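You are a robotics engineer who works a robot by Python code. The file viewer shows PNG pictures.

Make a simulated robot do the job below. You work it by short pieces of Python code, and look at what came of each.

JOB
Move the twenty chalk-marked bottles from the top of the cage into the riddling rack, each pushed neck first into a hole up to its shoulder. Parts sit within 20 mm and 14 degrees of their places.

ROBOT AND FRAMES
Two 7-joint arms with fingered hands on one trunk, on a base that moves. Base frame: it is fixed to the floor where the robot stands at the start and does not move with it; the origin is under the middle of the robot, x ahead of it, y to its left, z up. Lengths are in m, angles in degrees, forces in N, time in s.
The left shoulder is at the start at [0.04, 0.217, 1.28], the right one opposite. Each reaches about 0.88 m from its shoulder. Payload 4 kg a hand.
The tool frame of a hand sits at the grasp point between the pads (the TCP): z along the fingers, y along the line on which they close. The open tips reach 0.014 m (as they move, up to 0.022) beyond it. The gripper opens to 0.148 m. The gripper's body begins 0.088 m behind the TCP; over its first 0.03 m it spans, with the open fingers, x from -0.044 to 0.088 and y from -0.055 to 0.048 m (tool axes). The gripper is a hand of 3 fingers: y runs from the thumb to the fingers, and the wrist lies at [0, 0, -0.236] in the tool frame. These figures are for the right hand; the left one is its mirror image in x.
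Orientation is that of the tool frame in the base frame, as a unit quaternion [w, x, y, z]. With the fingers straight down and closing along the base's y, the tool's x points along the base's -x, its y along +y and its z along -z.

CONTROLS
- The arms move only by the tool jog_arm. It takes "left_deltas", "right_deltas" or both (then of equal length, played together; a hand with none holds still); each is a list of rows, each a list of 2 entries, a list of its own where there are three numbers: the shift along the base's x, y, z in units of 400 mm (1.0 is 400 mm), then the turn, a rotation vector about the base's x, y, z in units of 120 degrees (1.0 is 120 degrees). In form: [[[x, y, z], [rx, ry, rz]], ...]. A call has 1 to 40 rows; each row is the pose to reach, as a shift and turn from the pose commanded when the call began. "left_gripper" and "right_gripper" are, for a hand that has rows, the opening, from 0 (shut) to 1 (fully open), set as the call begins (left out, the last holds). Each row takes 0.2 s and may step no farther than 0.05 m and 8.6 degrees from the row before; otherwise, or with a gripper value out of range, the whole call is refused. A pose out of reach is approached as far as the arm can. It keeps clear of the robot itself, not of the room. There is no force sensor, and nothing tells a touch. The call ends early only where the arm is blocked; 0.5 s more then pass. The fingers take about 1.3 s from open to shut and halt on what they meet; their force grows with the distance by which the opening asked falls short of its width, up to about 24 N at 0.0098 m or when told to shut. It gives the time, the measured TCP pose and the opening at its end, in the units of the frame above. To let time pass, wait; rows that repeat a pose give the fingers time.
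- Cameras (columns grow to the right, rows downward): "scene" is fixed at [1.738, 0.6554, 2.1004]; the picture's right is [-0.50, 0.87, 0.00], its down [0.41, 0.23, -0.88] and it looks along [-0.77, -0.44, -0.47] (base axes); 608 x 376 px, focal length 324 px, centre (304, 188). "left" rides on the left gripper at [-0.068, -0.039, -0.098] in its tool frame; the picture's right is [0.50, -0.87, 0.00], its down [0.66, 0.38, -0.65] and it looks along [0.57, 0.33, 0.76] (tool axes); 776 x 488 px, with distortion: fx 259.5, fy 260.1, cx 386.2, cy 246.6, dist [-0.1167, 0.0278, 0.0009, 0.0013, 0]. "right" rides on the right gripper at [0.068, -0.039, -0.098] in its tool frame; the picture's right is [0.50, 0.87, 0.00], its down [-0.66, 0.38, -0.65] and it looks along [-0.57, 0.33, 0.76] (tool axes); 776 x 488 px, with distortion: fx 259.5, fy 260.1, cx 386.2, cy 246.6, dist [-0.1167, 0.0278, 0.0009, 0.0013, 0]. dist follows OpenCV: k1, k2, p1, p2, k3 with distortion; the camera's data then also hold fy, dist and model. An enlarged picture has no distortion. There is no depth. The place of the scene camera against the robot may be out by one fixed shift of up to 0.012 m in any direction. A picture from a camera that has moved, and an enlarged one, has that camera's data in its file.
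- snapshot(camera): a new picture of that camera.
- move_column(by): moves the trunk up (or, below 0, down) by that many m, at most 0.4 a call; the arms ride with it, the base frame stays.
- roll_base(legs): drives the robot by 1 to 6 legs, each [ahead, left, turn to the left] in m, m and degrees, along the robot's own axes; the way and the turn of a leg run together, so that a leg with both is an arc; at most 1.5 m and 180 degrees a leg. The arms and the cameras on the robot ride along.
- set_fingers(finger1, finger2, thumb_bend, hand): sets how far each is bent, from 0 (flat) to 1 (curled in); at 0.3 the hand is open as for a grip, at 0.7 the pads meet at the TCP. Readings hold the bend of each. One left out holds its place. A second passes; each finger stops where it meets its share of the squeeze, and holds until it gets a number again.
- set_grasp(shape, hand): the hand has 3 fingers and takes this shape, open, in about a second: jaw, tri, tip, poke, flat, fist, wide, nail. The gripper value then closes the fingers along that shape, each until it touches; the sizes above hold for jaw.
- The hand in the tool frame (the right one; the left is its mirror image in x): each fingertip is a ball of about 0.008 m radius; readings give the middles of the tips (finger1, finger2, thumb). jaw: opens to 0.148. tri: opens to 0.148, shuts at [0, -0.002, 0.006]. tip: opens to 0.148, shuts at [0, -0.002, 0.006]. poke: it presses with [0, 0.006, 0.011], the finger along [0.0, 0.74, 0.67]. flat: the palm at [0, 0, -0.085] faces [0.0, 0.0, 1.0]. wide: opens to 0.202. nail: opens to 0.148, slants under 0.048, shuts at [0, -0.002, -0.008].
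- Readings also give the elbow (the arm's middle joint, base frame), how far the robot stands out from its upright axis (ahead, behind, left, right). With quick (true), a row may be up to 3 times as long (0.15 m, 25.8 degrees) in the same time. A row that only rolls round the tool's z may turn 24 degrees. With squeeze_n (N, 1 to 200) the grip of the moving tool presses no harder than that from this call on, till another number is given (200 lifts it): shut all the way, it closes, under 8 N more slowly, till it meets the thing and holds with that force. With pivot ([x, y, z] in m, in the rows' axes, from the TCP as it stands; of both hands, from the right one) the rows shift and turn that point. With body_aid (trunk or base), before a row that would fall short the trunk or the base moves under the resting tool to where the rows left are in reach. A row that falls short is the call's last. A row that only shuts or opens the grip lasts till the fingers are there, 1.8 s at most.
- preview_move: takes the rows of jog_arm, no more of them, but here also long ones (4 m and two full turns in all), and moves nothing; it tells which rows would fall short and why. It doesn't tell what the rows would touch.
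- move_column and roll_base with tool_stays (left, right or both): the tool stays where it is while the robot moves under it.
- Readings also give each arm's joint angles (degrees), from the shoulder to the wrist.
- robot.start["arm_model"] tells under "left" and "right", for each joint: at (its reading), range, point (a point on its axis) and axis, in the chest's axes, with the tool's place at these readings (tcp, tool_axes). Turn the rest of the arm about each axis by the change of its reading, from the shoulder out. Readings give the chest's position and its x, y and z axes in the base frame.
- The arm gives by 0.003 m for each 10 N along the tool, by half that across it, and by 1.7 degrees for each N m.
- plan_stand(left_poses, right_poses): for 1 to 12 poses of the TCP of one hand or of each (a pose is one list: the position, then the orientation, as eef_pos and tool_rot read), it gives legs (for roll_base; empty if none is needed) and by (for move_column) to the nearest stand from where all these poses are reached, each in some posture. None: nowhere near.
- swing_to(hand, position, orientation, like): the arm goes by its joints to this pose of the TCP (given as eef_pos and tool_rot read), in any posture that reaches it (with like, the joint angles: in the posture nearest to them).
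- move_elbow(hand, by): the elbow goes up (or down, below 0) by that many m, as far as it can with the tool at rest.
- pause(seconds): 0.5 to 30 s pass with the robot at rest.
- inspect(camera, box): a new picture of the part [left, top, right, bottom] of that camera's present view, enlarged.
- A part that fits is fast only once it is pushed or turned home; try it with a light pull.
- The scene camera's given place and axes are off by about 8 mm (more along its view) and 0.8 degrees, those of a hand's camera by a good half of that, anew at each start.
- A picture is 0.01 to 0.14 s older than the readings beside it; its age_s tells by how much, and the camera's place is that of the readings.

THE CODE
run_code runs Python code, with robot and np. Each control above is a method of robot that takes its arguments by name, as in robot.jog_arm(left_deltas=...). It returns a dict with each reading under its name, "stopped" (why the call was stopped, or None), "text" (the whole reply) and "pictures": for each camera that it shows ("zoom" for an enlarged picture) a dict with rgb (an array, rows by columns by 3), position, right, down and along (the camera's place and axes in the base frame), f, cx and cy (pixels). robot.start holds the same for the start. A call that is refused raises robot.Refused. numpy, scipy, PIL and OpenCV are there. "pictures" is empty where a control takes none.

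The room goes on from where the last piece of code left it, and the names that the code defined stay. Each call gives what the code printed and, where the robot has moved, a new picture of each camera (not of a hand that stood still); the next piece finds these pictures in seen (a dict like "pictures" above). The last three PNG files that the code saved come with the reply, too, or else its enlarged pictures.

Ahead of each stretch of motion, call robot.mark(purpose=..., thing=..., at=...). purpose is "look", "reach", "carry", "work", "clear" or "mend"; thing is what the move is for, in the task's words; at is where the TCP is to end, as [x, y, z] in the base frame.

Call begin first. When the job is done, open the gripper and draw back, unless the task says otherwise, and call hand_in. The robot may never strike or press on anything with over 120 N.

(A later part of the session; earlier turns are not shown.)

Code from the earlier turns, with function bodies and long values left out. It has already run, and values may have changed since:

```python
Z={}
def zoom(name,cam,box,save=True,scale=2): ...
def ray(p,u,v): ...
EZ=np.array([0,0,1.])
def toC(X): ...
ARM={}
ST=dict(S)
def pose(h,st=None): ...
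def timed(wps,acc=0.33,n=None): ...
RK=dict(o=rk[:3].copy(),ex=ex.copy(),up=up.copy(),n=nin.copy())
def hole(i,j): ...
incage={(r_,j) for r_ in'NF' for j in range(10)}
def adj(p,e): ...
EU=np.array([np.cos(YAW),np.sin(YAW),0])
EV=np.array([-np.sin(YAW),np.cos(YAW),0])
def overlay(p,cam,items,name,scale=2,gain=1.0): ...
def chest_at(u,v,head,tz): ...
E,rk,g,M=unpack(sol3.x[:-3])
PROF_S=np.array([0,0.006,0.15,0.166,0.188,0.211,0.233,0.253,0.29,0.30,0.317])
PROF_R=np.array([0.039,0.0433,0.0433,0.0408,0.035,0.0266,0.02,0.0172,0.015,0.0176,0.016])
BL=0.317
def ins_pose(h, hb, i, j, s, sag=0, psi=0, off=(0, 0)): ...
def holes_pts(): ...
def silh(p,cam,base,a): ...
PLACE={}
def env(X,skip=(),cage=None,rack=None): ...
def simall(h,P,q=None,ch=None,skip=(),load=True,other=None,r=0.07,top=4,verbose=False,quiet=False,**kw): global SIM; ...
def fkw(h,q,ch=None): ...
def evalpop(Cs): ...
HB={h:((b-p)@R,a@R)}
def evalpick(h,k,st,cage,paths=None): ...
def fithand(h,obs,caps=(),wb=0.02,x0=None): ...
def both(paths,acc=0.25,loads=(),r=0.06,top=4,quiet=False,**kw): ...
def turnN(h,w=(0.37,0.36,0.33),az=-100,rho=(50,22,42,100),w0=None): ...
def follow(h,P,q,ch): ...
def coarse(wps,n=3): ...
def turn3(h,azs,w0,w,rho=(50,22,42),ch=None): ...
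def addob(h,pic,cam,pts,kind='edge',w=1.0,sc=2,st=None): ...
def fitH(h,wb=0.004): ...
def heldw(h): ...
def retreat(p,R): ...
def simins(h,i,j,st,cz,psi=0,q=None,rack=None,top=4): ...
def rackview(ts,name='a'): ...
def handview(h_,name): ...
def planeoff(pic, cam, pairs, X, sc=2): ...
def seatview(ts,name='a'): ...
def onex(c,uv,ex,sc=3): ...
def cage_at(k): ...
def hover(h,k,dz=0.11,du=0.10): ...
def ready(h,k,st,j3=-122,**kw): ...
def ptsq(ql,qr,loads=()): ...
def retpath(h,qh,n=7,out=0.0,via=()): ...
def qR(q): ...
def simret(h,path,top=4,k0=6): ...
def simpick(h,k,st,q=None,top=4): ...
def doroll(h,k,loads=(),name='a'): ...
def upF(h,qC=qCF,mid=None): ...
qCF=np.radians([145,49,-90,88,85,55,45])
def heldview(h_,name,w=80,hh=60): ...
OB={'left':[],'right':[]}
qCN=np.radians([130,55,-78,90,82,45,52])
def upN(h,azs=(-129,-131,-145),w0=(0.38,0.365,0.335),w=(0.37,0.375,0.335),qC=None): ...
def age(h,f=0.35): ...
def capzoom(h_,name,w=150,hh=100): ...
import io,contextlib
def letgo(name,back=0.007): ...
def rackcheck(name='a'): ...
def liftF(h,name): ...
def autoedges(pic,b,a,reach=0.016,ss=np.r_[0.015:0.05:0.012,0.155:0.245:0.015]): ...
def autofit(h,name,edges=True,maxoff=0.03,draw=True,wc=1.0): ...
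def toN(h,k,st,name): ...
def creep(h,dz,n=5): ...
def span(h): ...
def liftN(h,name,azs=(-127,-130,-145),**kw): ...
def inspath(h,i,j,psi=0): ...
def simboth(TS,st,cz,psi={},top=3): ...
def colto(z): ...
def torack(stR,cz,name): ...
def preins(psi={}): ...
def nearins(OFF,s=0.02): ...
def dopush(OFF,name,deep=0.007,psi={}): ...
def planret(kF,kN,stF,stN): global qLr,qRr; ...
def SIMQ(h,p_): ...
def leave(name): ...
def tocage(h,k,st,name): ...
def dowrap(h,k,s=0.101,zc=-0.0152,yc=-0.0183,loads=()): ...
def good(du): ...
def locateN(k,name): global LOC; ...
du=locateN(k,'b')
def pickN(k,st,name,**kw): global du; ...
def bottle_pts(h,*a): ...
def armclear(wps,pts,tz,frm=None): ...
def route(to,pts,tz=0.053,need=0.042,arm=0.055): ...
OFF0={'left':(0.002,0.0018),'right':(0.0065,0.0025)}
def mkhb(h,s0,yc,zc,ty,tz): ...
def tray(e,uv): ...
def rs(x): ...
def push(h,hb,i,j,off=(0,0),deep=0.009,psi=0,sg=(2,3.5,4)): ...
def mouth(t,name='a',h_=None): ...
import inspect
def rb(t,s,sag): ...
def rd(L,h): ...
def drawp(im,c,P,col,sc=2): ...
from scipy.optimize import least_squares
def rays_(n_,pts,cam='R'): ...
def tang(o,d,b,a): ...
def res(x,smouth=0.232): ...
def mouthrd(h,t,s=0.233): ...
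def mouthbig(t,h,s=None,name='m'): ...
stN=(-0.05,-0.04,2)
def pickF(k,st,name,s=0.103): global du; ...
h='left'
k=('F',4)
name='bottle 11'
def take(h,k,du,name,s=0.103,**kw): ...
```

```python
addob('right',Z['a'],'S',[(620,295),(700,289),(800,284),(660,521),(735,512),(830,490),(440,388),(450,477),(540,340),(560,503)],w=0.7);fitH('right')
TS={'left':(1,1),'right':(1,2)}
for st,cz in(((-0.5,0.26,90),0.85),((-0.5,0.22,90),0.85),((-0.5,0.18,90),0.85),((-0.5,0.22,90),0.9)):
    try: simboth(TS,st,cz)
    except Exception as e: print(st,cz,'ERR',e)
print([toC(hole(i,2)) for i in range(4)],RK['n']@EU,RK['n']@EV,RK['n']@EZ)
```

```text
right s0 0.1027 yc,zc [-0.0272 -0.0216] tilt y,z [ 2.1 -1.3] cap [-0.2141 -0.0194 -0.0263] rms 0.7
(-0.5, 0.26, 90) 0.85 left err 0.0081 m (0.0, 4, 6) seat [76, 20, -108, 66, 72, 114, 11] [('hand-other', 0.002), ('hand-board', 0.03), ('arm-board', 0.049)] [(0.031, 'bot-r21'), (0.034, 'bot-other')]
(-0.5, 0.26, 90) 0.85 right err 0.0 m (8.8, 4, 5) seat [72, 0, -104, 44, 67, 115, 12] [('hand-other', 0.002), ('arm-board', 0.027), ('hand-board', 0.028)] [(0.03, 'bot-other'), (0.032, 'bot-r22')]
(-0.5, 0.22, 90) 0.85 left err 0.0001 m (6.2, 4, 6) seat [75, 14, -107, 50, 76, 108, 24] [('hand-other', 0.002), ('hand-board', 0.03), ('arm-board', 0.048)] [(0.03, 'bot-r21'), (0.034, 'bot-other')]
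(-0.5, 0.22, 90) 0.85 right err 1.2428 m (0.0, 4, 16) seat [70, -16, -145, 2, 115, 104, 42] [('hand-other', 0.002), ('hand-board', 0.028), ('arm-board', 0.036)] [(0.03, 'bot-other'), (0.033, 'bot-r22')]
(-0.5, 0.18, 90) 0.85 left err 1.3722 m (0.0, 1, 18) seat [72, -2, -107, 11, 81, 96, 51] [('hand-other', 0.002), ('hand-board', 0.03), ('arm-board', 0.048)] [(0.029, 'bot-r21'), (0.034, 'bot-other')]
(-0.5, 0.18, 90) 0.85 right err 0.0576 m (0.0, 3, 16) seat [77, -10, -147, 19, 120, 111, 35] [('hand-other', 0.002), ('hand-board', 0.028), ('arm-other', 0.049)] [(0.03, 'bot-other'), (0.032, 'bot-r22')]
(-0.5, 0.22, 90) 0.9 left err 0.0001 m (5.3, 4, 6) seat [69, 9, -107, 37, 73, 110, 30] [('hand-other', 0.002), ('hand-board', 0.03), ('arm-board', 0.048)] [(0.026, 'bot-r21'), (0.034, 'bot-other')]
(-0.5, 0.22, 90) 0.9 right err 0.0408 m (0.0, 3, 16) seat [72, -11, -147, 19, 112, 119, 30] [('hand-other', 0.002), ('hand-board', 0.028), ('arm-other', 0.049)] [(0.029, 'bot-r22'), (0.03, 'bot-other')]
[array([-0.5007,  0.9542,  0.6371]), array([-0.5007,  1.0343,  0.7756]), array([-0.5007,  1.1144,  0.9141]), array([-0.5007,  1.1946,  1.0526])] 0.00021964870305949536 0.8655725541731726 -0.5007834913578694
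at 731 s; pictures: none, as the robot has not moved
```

```python
for w in inspath('right',1,3):
    X=w[0]+w[1]@HB['right'][0]+BL*(w[1]@HB['right'][1])-hole(1,3);a=w[1]@HB['right'][1]
    print(np.round([X@RK['ex'],X@RK['up'],X@RK['n']],3),np.round(np.degrees(np.arcsin(a@RK['up'])),1),w[2:])
print(np.degrees(ARM['right']['lim']).round().tolist())
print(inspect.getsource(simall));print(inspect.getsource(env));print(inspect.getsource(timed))
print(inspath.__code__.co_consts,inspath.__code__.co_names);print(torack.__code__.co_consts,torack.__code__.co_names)
```

```text
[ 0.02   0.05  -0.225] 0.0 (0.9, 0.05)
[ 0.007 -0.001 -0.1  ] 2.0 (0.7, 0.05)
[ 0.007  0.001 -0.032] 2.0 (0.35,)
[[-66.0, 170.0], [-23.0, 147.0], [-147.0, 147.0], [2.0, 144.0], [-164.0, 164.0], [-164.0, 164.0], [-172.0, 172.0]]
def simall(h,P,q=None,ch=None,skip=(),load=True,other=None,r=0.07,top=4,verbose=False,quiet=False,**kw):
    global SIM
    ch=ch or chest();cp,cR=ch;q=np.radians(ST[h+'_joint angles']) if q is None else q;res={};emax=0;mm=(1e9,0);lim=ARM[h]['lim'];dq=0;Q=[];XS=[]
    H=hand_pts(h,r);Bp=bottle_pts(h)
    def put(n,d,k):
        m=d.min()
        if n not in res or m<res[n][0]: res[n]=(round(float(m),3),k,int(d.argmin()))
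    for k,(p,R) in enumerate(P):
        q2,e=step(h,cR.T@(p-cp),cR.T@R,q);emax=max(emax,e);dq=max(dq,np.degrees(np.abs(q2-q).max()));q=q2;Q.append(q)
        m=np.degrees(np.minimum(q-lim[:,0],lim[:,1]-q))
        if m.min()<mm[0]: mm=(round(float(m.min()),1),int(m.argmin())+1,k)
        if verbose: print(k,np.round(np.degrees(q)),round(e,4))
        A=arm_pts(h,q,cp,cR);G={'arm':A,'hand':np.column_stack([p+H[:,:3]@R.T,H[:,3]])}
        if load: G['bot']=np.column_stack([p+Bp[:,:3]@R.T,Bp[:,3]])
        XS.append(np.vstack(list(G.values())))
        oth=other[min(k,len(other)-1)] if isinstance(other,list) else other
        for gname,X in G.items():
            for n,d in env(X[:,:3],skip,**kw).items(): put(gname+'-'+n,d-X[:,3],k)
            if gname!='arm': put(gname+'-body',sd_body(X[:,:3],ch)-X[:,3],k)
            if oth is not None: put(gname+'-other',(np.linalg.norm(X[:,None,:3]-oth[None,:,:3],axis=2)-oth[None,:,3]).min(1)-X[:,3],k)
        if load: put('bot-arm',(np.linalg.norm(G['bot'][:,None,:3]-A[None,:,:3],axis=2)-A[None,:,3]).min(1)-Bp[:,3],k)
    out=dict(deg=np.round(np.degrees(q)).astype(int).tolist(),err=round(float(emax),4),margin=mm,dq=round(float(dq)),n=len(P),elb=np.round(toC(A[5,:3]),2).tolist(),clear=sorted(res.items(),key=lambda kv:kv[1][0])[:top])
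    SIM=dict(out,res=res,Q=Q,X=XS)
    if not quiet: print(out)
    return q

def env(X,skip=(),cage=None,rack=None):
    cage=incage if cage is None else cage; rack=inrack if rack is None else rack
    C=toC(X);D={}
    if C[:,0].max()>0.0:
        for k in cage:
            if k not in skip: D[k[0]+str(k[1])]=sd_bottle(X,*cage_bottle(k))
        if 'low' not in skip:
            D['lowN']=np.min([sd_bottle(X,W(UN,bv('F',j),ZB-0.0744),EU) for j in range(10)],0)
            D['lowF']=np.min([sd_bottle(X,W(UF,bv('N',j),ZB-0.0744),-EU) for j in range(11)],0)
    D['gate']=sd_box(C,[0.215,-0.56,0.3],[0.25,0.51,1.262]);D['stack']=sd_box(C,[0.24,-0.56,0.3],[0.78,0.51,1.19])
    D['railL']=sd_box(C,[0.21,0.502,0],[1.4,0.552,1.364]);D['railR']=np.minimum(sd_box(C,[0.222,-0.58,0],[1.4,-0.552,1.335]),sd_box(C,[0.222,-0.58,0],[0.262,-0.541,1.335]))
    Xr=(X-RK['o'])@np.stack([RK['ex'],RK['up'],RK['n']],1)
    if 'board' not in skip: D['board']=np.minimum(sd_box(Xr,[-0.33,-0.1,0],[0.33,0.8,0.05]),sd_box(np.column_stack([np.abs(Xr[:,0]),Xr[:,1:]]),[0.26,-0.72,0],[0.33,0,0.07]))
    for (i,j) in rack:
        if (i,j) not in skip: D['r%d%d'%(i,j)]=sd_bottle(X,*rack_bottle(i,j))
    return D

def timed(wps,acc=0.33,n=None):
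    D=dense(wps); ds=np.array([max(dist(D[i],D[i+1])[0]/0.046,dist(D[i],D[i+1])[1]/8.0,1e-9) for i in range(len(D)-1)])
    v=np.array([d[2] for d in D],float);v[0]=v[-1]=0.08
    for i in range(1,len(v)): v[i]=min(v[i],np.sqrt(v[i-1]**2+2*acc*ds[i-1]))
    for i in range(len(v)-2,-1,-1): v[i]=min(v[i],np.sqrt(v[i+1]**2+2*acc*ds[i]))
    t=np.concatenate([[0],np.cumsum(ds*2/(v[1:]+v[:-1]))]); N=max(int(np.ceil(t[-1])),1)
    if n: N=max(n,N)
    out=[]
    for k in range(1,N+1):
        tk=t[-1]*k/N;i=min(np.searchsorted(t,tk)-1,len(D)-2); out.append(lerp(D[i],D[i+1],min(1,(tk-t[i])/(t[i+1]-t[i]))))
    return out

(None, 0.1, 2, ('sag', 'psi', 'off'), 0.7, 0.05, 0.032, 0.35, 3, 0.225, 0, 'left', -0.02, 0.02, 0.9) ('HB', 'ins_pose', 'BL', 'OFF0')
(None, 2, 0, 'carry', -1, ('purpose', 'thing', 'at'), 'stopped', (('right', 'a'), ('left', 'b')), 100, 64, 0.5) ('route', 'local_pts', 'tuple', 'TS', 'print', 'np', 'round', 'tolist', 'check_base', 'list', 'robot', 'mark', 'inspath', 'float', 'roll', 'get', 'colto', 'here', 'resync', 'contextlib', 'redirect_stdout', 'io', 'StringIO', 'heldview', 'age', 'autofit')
at 731 s; pictures: none, as the robot has not moved
```

```python
INS={'sg1':22,'sg2':8,'n1':0.235,'up1':0.04}
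def inspath(h,i,j,psi=0):
    hb=HB[h];o=OFF0[h]
    return [(*ins_pose(h,hb,i,j,BL+INS['n1'],sag=0,psi=psi,off=o),0.9,0.05) if False else (*cap_pose(h,hb,i,j,(-0.015 if h=='left' else 0.015,INS['up1'],-INS['n1']),INS['sg1'],psi),0.9,0.05),
            (*cap_pose(h,hb,i,j,(o[0],o[1]+0.003,-0.11),INS['sg2'],psi),0.7,0.05),(*ins_pose(h,hb,i,j,BL+0.032,sag=2,psi=psi,off=o),0.35)]
def cap_pose(h,hb,i,j,X,sag,psi=0):
    p,R=ins_pose(h,hb,i,j,BL,sag=sag,psi=psi);return p+X[0]*RK['ex']+X[1]*RK['up']+X[2]*RK['n'],R
TS={'left':(1,1),'right':(1,3)}
for st,cz in(((-0.5,0.285,90),0.85),((-0.5,0.26,90),0.85),((-0.5,0.24,90),0.85),((-0.5,0.26,90),0.9),((-0.5,0.285,90),0.935)):
    try: simboth(TS,st,cz)
    except Exception as e: print(st,cz,'ERR',e)
```

```text
(-0.5, 0.285, 90) 0.85 left err 0.0 m (1.3, 4, 6) seat [72, 24, -101, 75, 67, 111, 6] [('hand-board', 0.03), ('arm-board', 0.049), ('hand-r21', 0.075)] [(0.04, 'bot-r21'), (0.058, 'bot-board')]
(-0.5, 0.285, 90) 0.85 right err 0.0 m (6.4, 4, 6) seat [69, 22, -94, 67, 58, 111, 11] [('arm-board', 0.027), ('hand-board', 0.028), ('hand-r23', 0.07)] [(0.041, 'bot-r23'), (0.056, 'bot-board')]
(-0.5, 0.26, 90) 0.85 left err 0.0 m (5.4, 4, 5) seat [73, 21, -101, 66, 70, 109, 13] [('hand-board', 0.03), ('arm-board', 0.048), ('hand-r21', 0.075)] [(0.04, 'bot-r21'), (0.058, 'bot-board')]
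(-0.5, 0.26, 90) 0.85 right err 0.0001 m (10.1, 4, 5) seat [69, 18, -94, 58, 60, 110, 18] [('arm-board', 0.027), ('hand-board', 0.028), ('hand-r23', 0.07)] [(0.044, 'bot-r23'), (0.056, 'bot-board')]
(-0.5, 0.24, 90) 0.85 left err 0.0 m (8.2, 4, 5) seat [73, 18, -102, 59, 72, 107, 18] [('hand-board', 0.03), ('arm-board', 0.048), ('hand-r21', 0.075)] [(0.041, 'bot-r21'), (0.058, 'bot-board')]
(-0.5, 0.24, 90) 0.85 right err 0.0001 m (13.0, 4, 5) seat [70, 15, -95, 48, 61, 109, 24] [('arm-board', 0.027), ('hand-board', 0.028), ('hand-r23', 0.07)] [(0.044, 'bot-r23'), (0.056, 'bot-board')]
(-0.5, 0.26, 90) 0.9 left err 0.0 m (4.6, 4, 5) seat [68, 17, -102, 58, 66, 113, 16] [('hand-board', 0.03), ('arm-board', 0.048), ('hand-r21', 0.075)] [(0.041, 'bot-r21'), (0.06, 'bot-board')]
(-0.5, 0.26, 90) 0.9 right err 0.0 m (9.8, 4, 5) seat [65, 14, -95, 47, 56, 115, 21] [('arm-board', 0.027), ('hand-board', 0.028), ('hand-r23', 0.07)] [(0.04, 'bot-r23'), (0.058, 'bot-board')]
(-0.5, 0.285, 90) 0.935 left err 0.0001 m (1.0, 4, 5) seat [64, 18, -102, 60, 60, 119, 11] [('hand-board', 0.03), ('arm-board', 0.049), ('hand-body', 0.068)] [(0.042, 'bot-r21'), (0.061, 'bot-board')]
(-0.5, 0.285, 90) 0.935 right err 0.0001 m (6.4, 4, 5) seat [61, 15, -95, 50, 51, 120, 16] [('arm-board', 0.027), ('hand-board', 0.028), ('hand-r23', 0.07)] [(0.038, 'bot-r23'), (0.059, 'bot-board')]
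at 731 s; pictures: none, as the robot has not moved
```

```python
INS={'sg0':42,'up0':0.24,'n0':0.275,'x0':0.05,'sg1':30,'sg2':10,'n1':0.235,'up1':0.045}
def inspath(h,i,j,psi=0):
    hb=HB[h];o=OFF0[h];sg=-1 if h=='left' else 1
    return [(*cap_pose(h,hb,i,j,(sg*INS['x0'],INS['up0'],-INS['n0']),INS['sg0'],psi),0.9,0.08),(*cap_pose(h,hb,i,j,(sg*0.02,INS['up1'],-INS['n1']),INS['sg1'],psi),0.9,0.05),
            (*cap_pose(h,hb,i,j,(o[0],o[1]+0.004,-0.11),INS['sg2'],psi),0.7,0.05),(*ins_pose(h,hb,i,j,BL+0.032,sag=2,psi=psi,off=o),0.35)]
for st,cz in(((-0.5,0.26,90),0.85),((-0.5,0.24,90),0.85),((-0.49,0.24,90),0.85)):
    try: simboth(TS,st,cz);print(np.degrees(SIM['Q']).round()[:,3],np.degrees(SIM['Q']).round()[:,5])
    except Exception as e: print(st,cz,'ERR',e)
ch=chest_at(-0.5,0.24,90,0.85-1.28)
for h_,t in TS.items():
    p,R=fkw(h_,np.radians(ST[h_+'_joint angles']),ch);X=p+R@HB[h_][0]+BL*R@HB[h_][1]-hole(*t);print(h_,np.round([X@RK['ex'],X@RK['up'],X@RK['n']],3),np.degrees(np.arcsin((R@HB[h_][1])@RK['up'])))
```

```text
(-0.5, 0.26, 90) 0.85 left err 0.0001 m (20.7, 4, 8) seat [70, 21, -96, 66, 68, 105, 14] [('hand-board', 0.03), ('arm-board', 0.048), ('hand-r21', 0.075)] [(0.018, 'bot-r21'), (0.052, 'bot-r20')]
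(-0.5, 0.26, 90) 0.85 right err 0.0001 m (24.2, 4, 7) seat [67, 18, -89, 58, 58, 106, 19] [('arm-board', 0.027), ('hand-board', 0.028), ('hand-r23', 0.07)] [(0.021, 'bot-r23'), (0.046, 'bot-r24')]
[ 94. 101. 106. 108. 107. 106. 114. 120. 118. 115. 111. 107. 103.  98.  87.  67.  58.  58.  65. 104.] [ 49.  59.  71.  82.  91.  98. 102. 103. 102. 102. 101. 101. 100. 100. 101. 105. 106. 107. 115. 109.]
(-0.5, 0.24, 90) 0.85 left err 0.0001 m (24.8, 4, 8) seat [71, 18, -96, 59, 69, 103, 19] [('hand-board', 0.03), ('arm-board', 0.048), ('hand-r21', 0.075)] [(0.018, 'bot-r21'), (0.054, 'bot-r20')]
(-0.5, 0.24, 90) 0.85 right err 0.0001 m (28.7, 4, 7) seat [68, 15, -90, 48, 58, 105, 25] [('arm-board', 0.027), ('hand-board', 0.028), ('hand-r23', 0.07)] [(0.021, 'bot-r23'), (0.046, 'bot-r24')]
[ 93. 100. 104. 106. 104. 101. 109. 115. 114. 110. 107. 103.  98.  93.  82.  59.  48.  49.  58.  99.] [ 49.  60.  71.  82.  91.  99. 103. 103. 103. 101. 101. 100.  99. 100. 101. 104. 105. 107. 115. 110.]
(-0.49, 0.24, 90) 0.85 left err 0.0001 m (24.5, 4, 8) seat [71, 19, -96, 59, 69, 103, 20] [('hand-board', 0.03), ('arm-board', 0.048), ('hand-r21', 0.075)] [(0.018, 'bot-r21'), (0.054, 'bot-r20')]
(-0.49, 0.24, 90) 0.85 right err 0.0001 m (29.0, 4, 7) seat [68, 14, -90, 48, 58, 105, 25] [('arm-board', 0.027), ('hand-board', 0.028), ('hand-r23', 0.07)] [(0.021, 'bot-r23'), (0.046, 'bot-r24')]
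[ 94. 100. 105. 106. 104. 101. 108. 115. 114. 110. 106. 103.  97.  93.  81.  59.  48.  49.  57.  99.] [ 49.  60.  71.  81.  91.  98. 103. 103. 102. 101. 100. 100.  99.  99. 101. 104. 105. 107. 115. 110.]
left [-0.086  0.476 -0.664] 49.277993557406646
right [ 0.14   0.428 -0.536] 33.40705153593539
at 731 s; pictures: none, as the robot has not moved
```

```python
INS={'sg0':40,'up0':0.22,'n0':0.335,'x0':0.05,'sg1':28,'sg2':10,'n1':0.25,'up1':0.03}
stR=(-0.5,0.245,90);simboth(TS,stR,0.85)
assert SIM['margin'][0]>18
torack(stR,0.85,'bottles 11 and 12')
```

```text
(-0.5, 0.245, 90) 0.85 left err 0.0001 m (16.3, 4, 7) seat [72, 19, -98, 61, 70, 105, 17] [('hand-board', 0.03), ('arm-board', 0.048), ('hand-r21', 0.075)] [(0.05, 'bot-r21'), (0.059, 'bot-board')]
(-0.5, 0.245, 90) 0.85 right err 0.0001 m (20.9, 4, 6) seat [69, 16, -92, 51, 59, 107, 23] [('arm-board', 0.027), ('hand-board', 0.028), ('hand-r23', 0.07)] [(0.051, 'bot-r23'), (0.057, 'bot-board')]
[[-0.48, 0.24, 14.99], [-0.5, 0.24, 90.0]]
base path [('column-gate', (0.073, 0)), ('outL', (0.111, 6)), ('footR', (0.122, 10)), ('railR', (0.124, 0)), ('footL', (0.132, 23))]
base (array([-0.4973,  0.2521]), np.float64(89.90334338578997)) [-0.4799, 0.2767, 86.0] out [0.426, 0.276, 0.545, 0.571] t 737.6
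trunk [-0.106, 0.4] t 743.2
trunk [-0.021, 0.484] t 744.9
(np.float64(-0.4966535970023316), np.float64(0.24859423782557383), np.float64(89.90337077881209))
right cap 0.23 edges 13
right s0 0.0994 yc,zc [-0.0184 -0.0273] tilt y,z [-0.6  0.1] cap [-0.2176 -0.0206 -0.0269] rms 1.4
left cap 0.35 edges 14
left s0 0.1043 yc,zc [-0.028  -0.0198] tilt y,z [3.9 5.2] cap [ 0.2113 -0.0136 -0.0006] rms 0.9
at 745 s; pictures: scene, right, left, oa.png, ob.png
```

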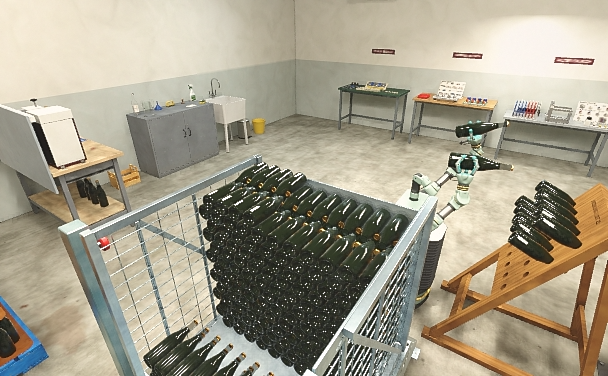

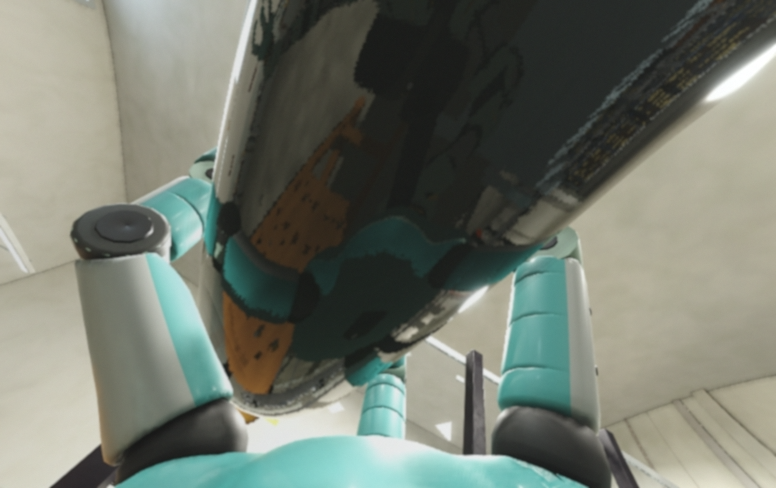

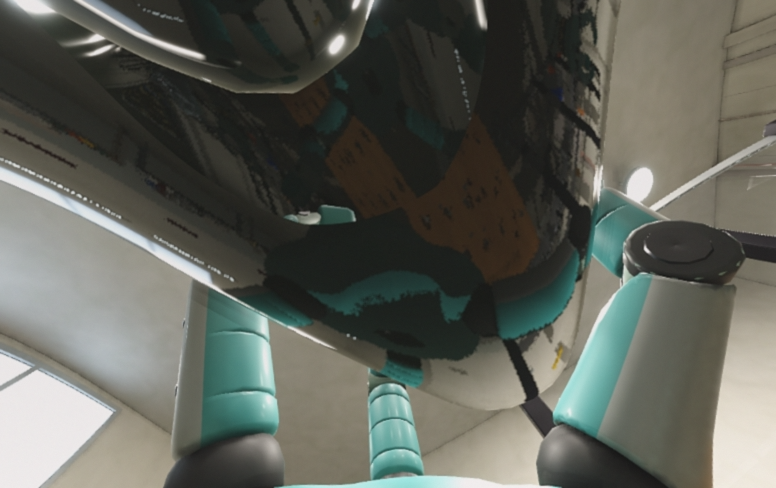

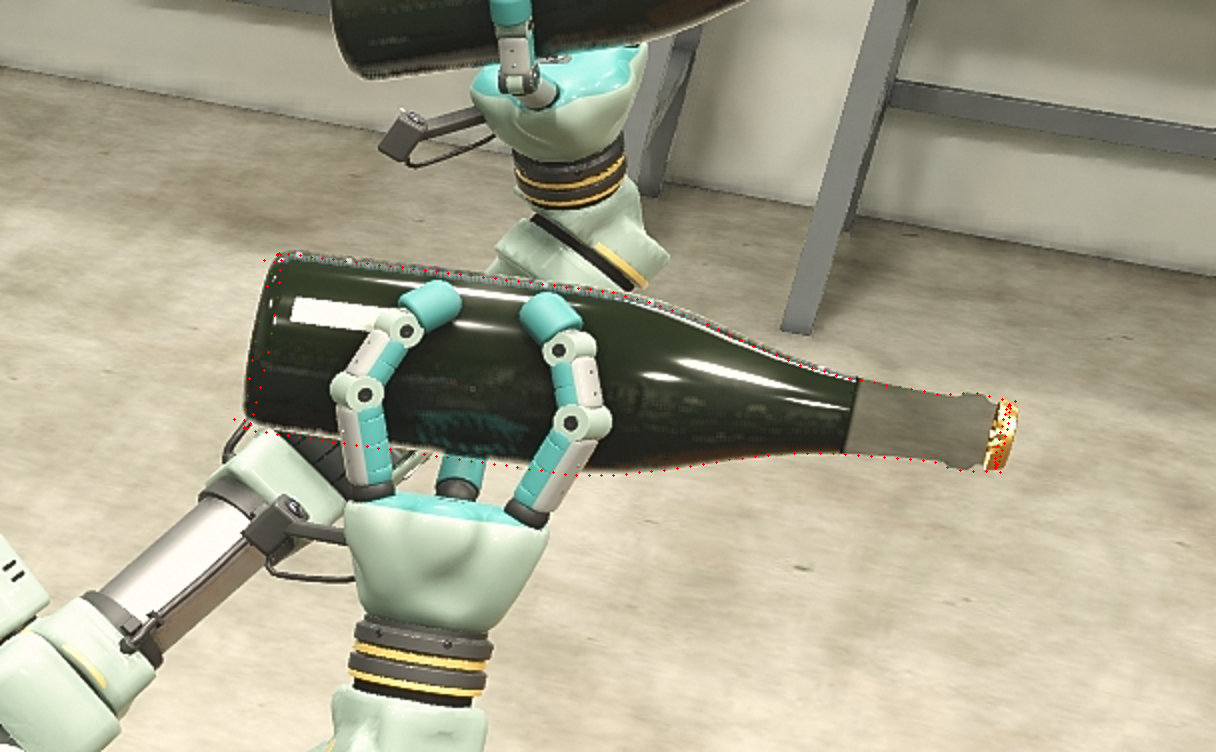

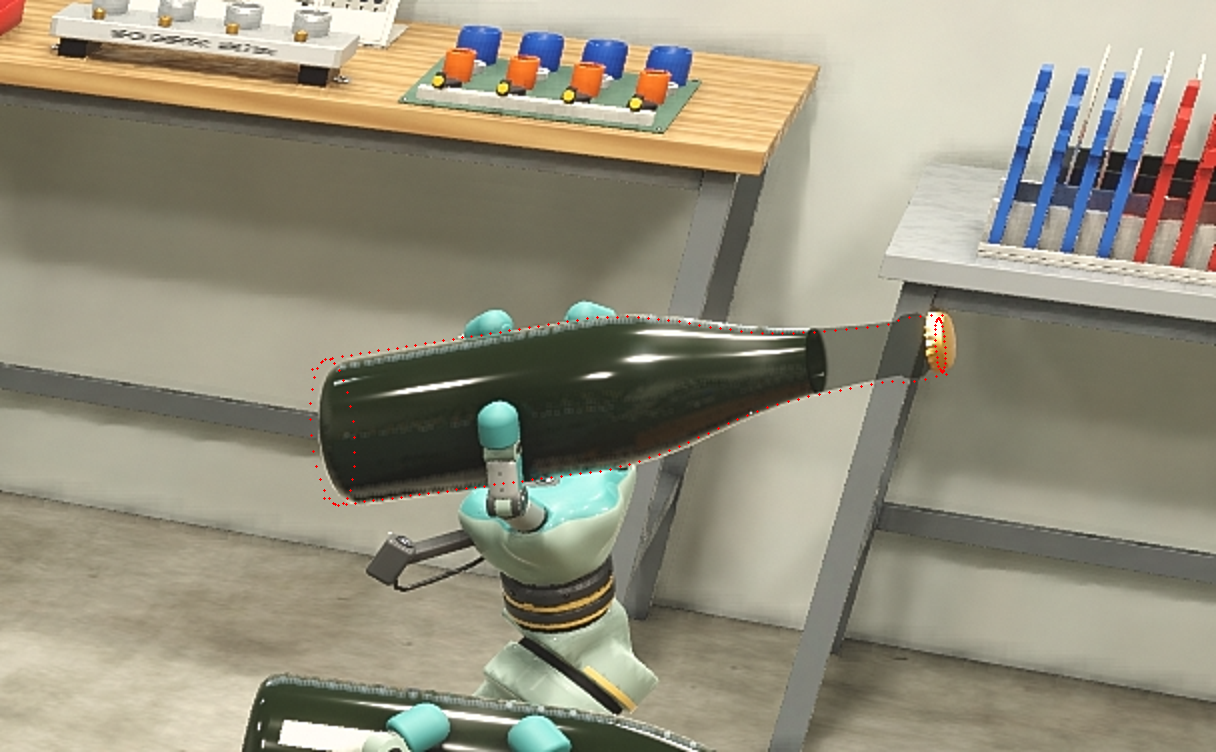

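```python
def handview(h_,name,box=(0,0,776,488),gain=1.0):
    with contextlib.redirect_stdout(io.StringIO()): zoom(name,h_,list(box),save=False)
    c=h_[0].upper();overlay(Z[name],c,[(silh(Z[name],c,*heldw(h_)),(255,0,0)),(holes_pts(),(0,255,255))],'o'+name,gain=gain,scale=2)
ZS={'right':Z['a'],'left':Z['b']}
handview('left','d',(150,130,700,476),1.3);handview('right','e',(120,130,670,476),1.3)
print([(o_[-1] if False else None) for o_ in OB['left']][:1],len(OB['left']),type(OB['left'][0]),[type(x) for x in OB['left'][0]])
```

```text
[None] 29 <class 'tuple'> [<class 'str'>, <class 'numpy.ndarray'>, <class 'numpy.ndarray'>, <class 'float'>]
at 745 s; pictures: od.png, oe.png
```

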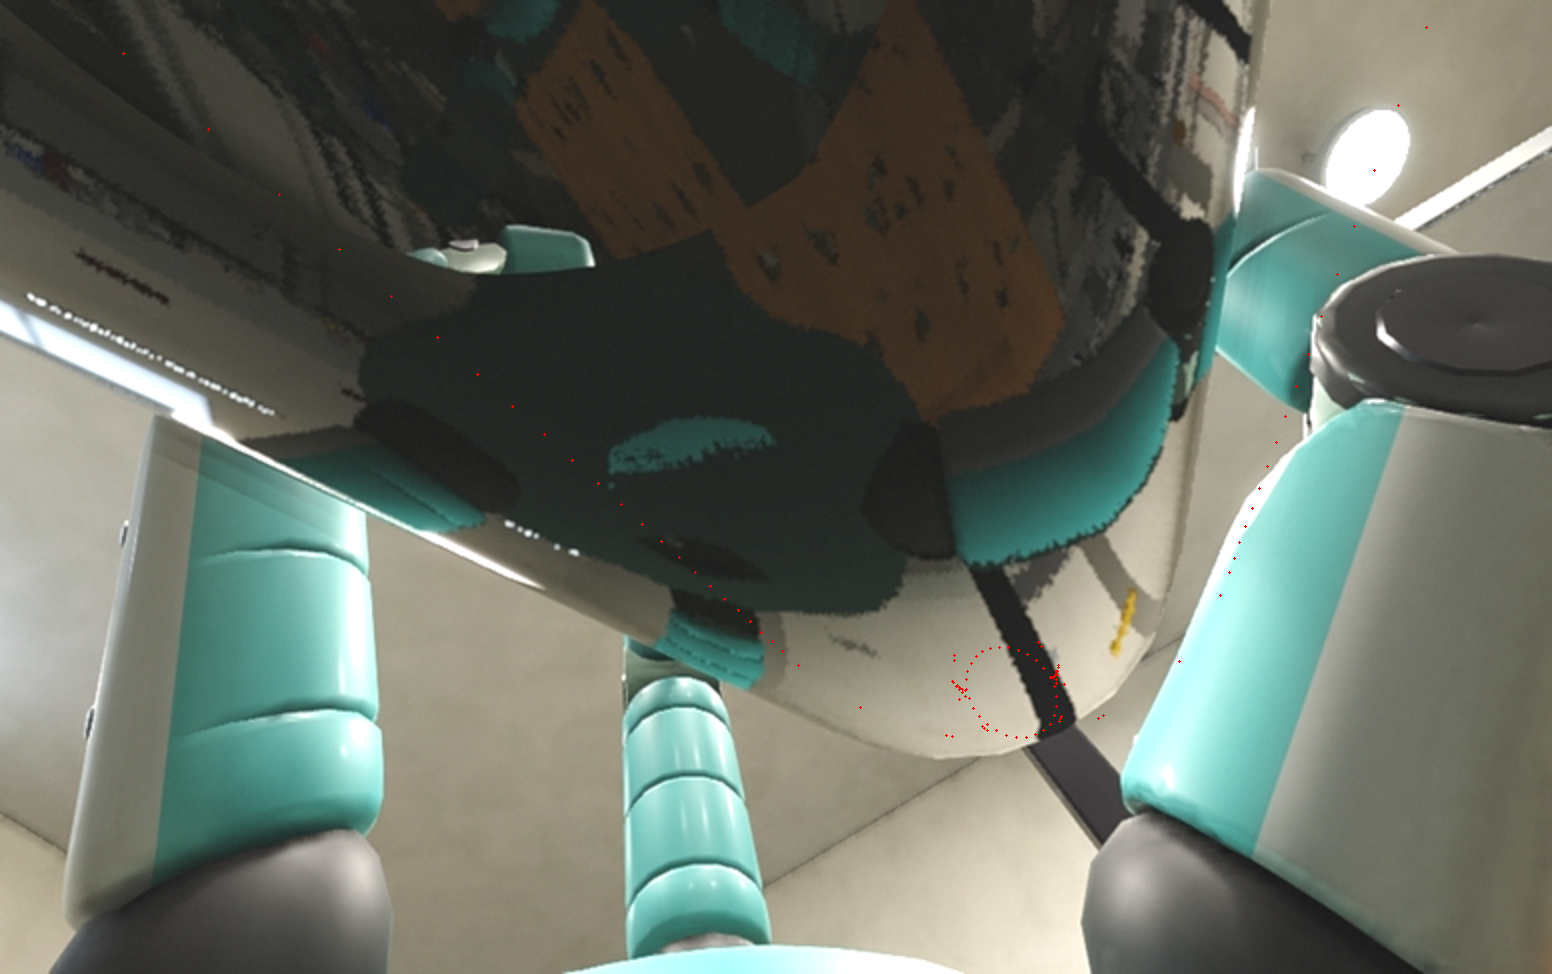

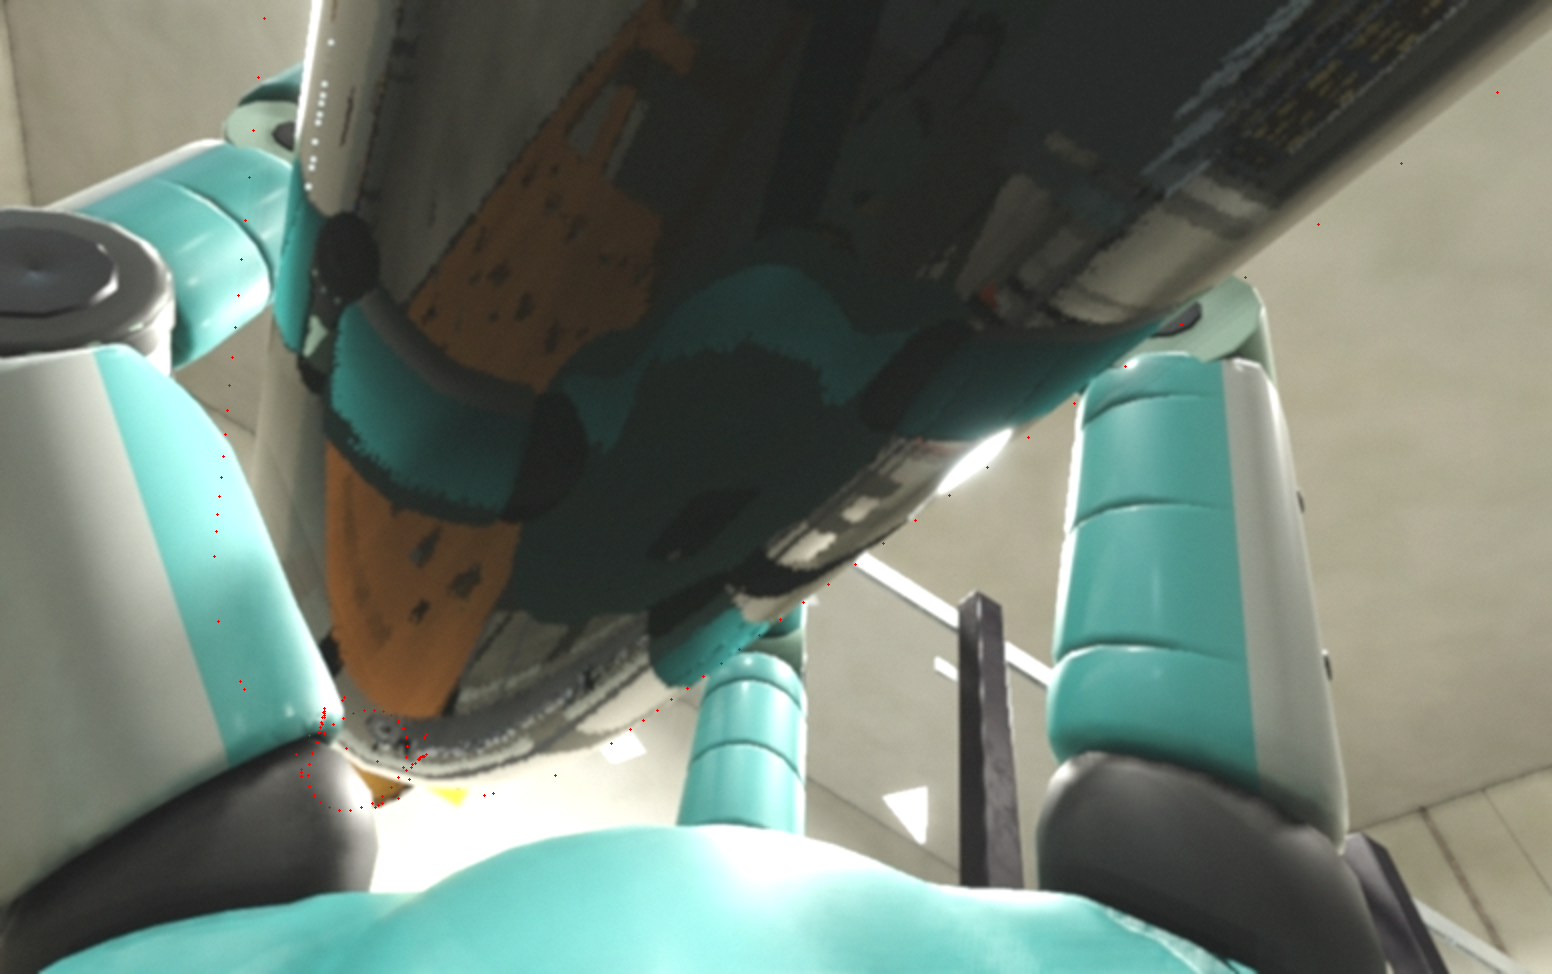

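```python
def tangd(o,d,b,a,tmax):
    t=np.linspace(0.02,tmax,int(tmax*2500))[:,None];X=o+d/np.linalg.norm(d)*t-b;s=X@a;r_=np.linalg.norm(X-s[:,None]*a,axis=1)
    return (r_-np.where((s>-0.001)&(s<BL+0.001),np.interp(s,PROF_S,PROF_R),-0.02)).min()
def par(h,hb):
    b,a=hb;s0=-b[0]/a[0];c=b+a*s0;return np.array([s0,c[1],c[2],np.degrees(np.arcsin(a[1])),np.degrees(np.arcsin(a[2]))])
HE={}
def handfit(h,name,pts,wz=1.0,setit=True):
    # lateral place and yaw from the hand camera; s0 and the cap's height also from the side view (present HB)
    p,R=pose(h);c=adj(Z[name],E[h[0].upper()]);rs=[ray(c,u/2,v/2) for u,v in pts];rs=[((o-p)@R,d@R) for o,d in rs];HE[h]=rs
    x0=par(h,HB[h]);zc0=(HB[h][0]+BL*HB[h][1])[2];zb0=HB[h][0][2]
    def f(x):
        b,a=mkhb(h,*x);return np.r_[[tangd(o,d,b,a,0.4)/0.0004 for o,d in rs],(x[0]-x0[0])/0.002,wz*((b+BL*a)[2]-zc0)/0.002,wz*(b[2]-zb0)/0.003]
    s=least_squares(f,x0,x_scale=[0.001,0.001,0.001,0.5,0.5],diff_step=1e-3);hb_=mkhb(h,*s.x)
    print(h,'was',np.round(x0,4),'cap',np.round(HB[h][0]+BL*HB[h][1],4),'\n  now',np.round(s.x,4),'cap',np.round(hb_[0]+BL*hb_[1],4),'res',np.round(s.fun,1))
    if setit: HB[h]=hb_
    return hb_
pl=[(0,335),(160,412),(370,513),(540,592),(625,632),(760,692),(860,737),(940,757),(1030,745),(1110,700),(1145,655),(1178,570),(1203,430),(1212,360),(1252,170),(1270,10)]
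pr=[(312,5),(300,100),(275,300),(256,430),(252,480),(1550,35),(1400,147),(1235,268),(1050,412),(860,552),(690,688),(600,738),(520,766),(440,778),(380,772)]
for wz in(0.01,1):
    handfit('left','d',pl,wz,False);handfit('right','e',pr,wz,False)
```

```text
left was [ 0.1043 -0.028  -0.0198  3.8764  5.1885] cap [ 0.2113 -0.0136 -0.0006] 
  now [ 0.1033 -0.0183 -0.0229  0.6978  8.1406] cap [ 0.2116 -0.0157  0.007 ] res [-0.2 -0.1  0.2  0.2  0.2 -0.6 -1.   0.6  0.7  0.7 -0.4 -0.6 -0.1 -0.5  0.7 -0.3 -0.5  0.  -0. ]
right was [ 0.0994 -0.0184 -0.0273 -0.579   0.1034] cap [-0.2176 -0.0206 -0.0269] 
  now [ 0.0974 -0.0168 -0.0238 -1.5676  1.1385] cap [-0.2195 -0.0228 -0.0195] res [ 0.9  0.5 -0.7 -1.1 -2.3 -3.2 -2.8 -2.4 -0.4  1.   6.1  3.   1.6  2.1 -5.4 -1.   0.   0. ]
left was [ 0.1043 -0.028  -0.0198  3.8764  5.1885] cap [ 0.2113 -0.0136 -0.0006] 
  now [ 0.105  -0.0183 -0.023   0.6325  7.83  ] cap [ 0.2101 -0.0159  0.0056] res [ 0.2  0.3  0.5  0.3  0.2 -0.9 -1.5  0.2  0.5  0.5 -0.6 -1.  -0.1 -0.4  1.   0.2  0.3  3.1 -2.6]
right was [ 0.0994 -0.0184 -0.0273 -0.579   0.1034] cap [-0.2176 -0.0206 -0.0269] 
  now [ 0.0984 -0.0169 -0.0239 -1.7837  0.8644] cap [-0.2185 -0.0237 -0.0206] res [ 1.3  0.8 -0.7 -1.5 -2.9 -3.1 -2.6 -2.3 -0.3  1.   6.   2.7  1.4  1.9 -5.8 -0.5  3.2  0.7]
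at 745 s; pictures: none, as the robot has not moved
```

```python
pr=[(312,5),(300,100),(275,300),(256,430),(1550,35),(1400,147),(1235,268),(1050,412),(690,688),(600,738),(520,766),(440,778)]
HBh={'left':handfit('left','d',pl,0.01,False),'right':handfit('right','e',pr,1,False)}
HB['left']=mkhb('left',0.1035,-0.0183,-0.0228,0.7,7.2);HB['right']=mkhb('right',0.099,-0.0172,-0.024,-0.9,-0.5)
robot.mark(purpose='carry',thing='bottles 11 and 12',at=[float(x) for x in inspath('right',1,3)[-1][0]])
preins()
```

```text
left was [ 0.1043 -0.028  -0.0198  3.8764  5.1885] cap [ 0.2113 -0.0136 -0.0006] 
  now [ 0.1033 -0.0183 -0.0229  0.6978  8.1406] cap [ 0.2116 -0.0157  0.007 ] res [-0.2 -0.1  0.2  0.2  0.2 -0.6 -1.   0.6  0.7  0.7 -0.4 -0.6 -0.1 -0.5  0.7 -0.3 -0.5  0.  -0. ]
right was [ 0.0994 -0.0184 -0.0273 -0.579   0.1034] cap [-0.2176 -0.0206 -0.0269] 
  now [ 0.1024 -0.0163 -0.0245 -0.4329  0.1755] cap [-0.2146 -0.018  -0.0239] res [ 0.2  0.1 -0.3  0.1 -0.  -0.1 -0.4  0.4  2.5 -1.6 -1.3  0.2  1.5  1.5  0.9]
{'deg': [73, 35, -91, 107, 75, 103, -14], 'err': 0.0, 'margin': (12.9, 4, 13), 'dq': 9, 'n': 24, 'elb': [-0.9, 0.59, 0.76], 'clear': [('bot-board', (0.026, 23, 7)), ('bot-r21', (0.049, 13, 7)), ('bot-r20', (0.075, 12, 7))]}
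{'deg': [68, 33, -85, 101, 66, 100, -10], 'err': 0.0001, 'margin': (18.4, 4, 13), 'dq': 9, 'n': 24, 'elb': [-0.11, 0.59, 0.73], 'clear': [('bot-board', (0.026, 23, 7)), ('bot-r23', (0.05, 13, 7)), ('hand-r23', (0.072, 23, 10))]}
left C [-0.6432  0.8342  0.909 ] err(tool) mm [ 3.1  1.2 -0.4] deg [-0.1   0.06 -0.2 ] w 0.0762 q [72.0, 35.6, -89.7, 108.7, 74.3, 102.6, -15.0] elb [-0.9011  0.5874  0.7519] t 751.5
right C [-0.355   0.8251  0.9137] err(tool) mm [-0.8 -3.  -3. ] deg [ 0.06 -0.11 -0.06] w 0.077 q [66.6, 33.0, -82.6, 102.8, 65.4, 97.7, -11.1] elb [-0.1079  0.5856  0.7265] t 751.5
cap vs hole mm (right, up, in) [  1.6  -0.2 -29. ] axis deg [0.2 1.9]
cap vs hole mm (right, up, in) [  3.8  -2.  -31.1] axis deg [0.1 1.9]
at 752 s; pictures: scene, right, left, oa.png, ob.png, oc.png
```

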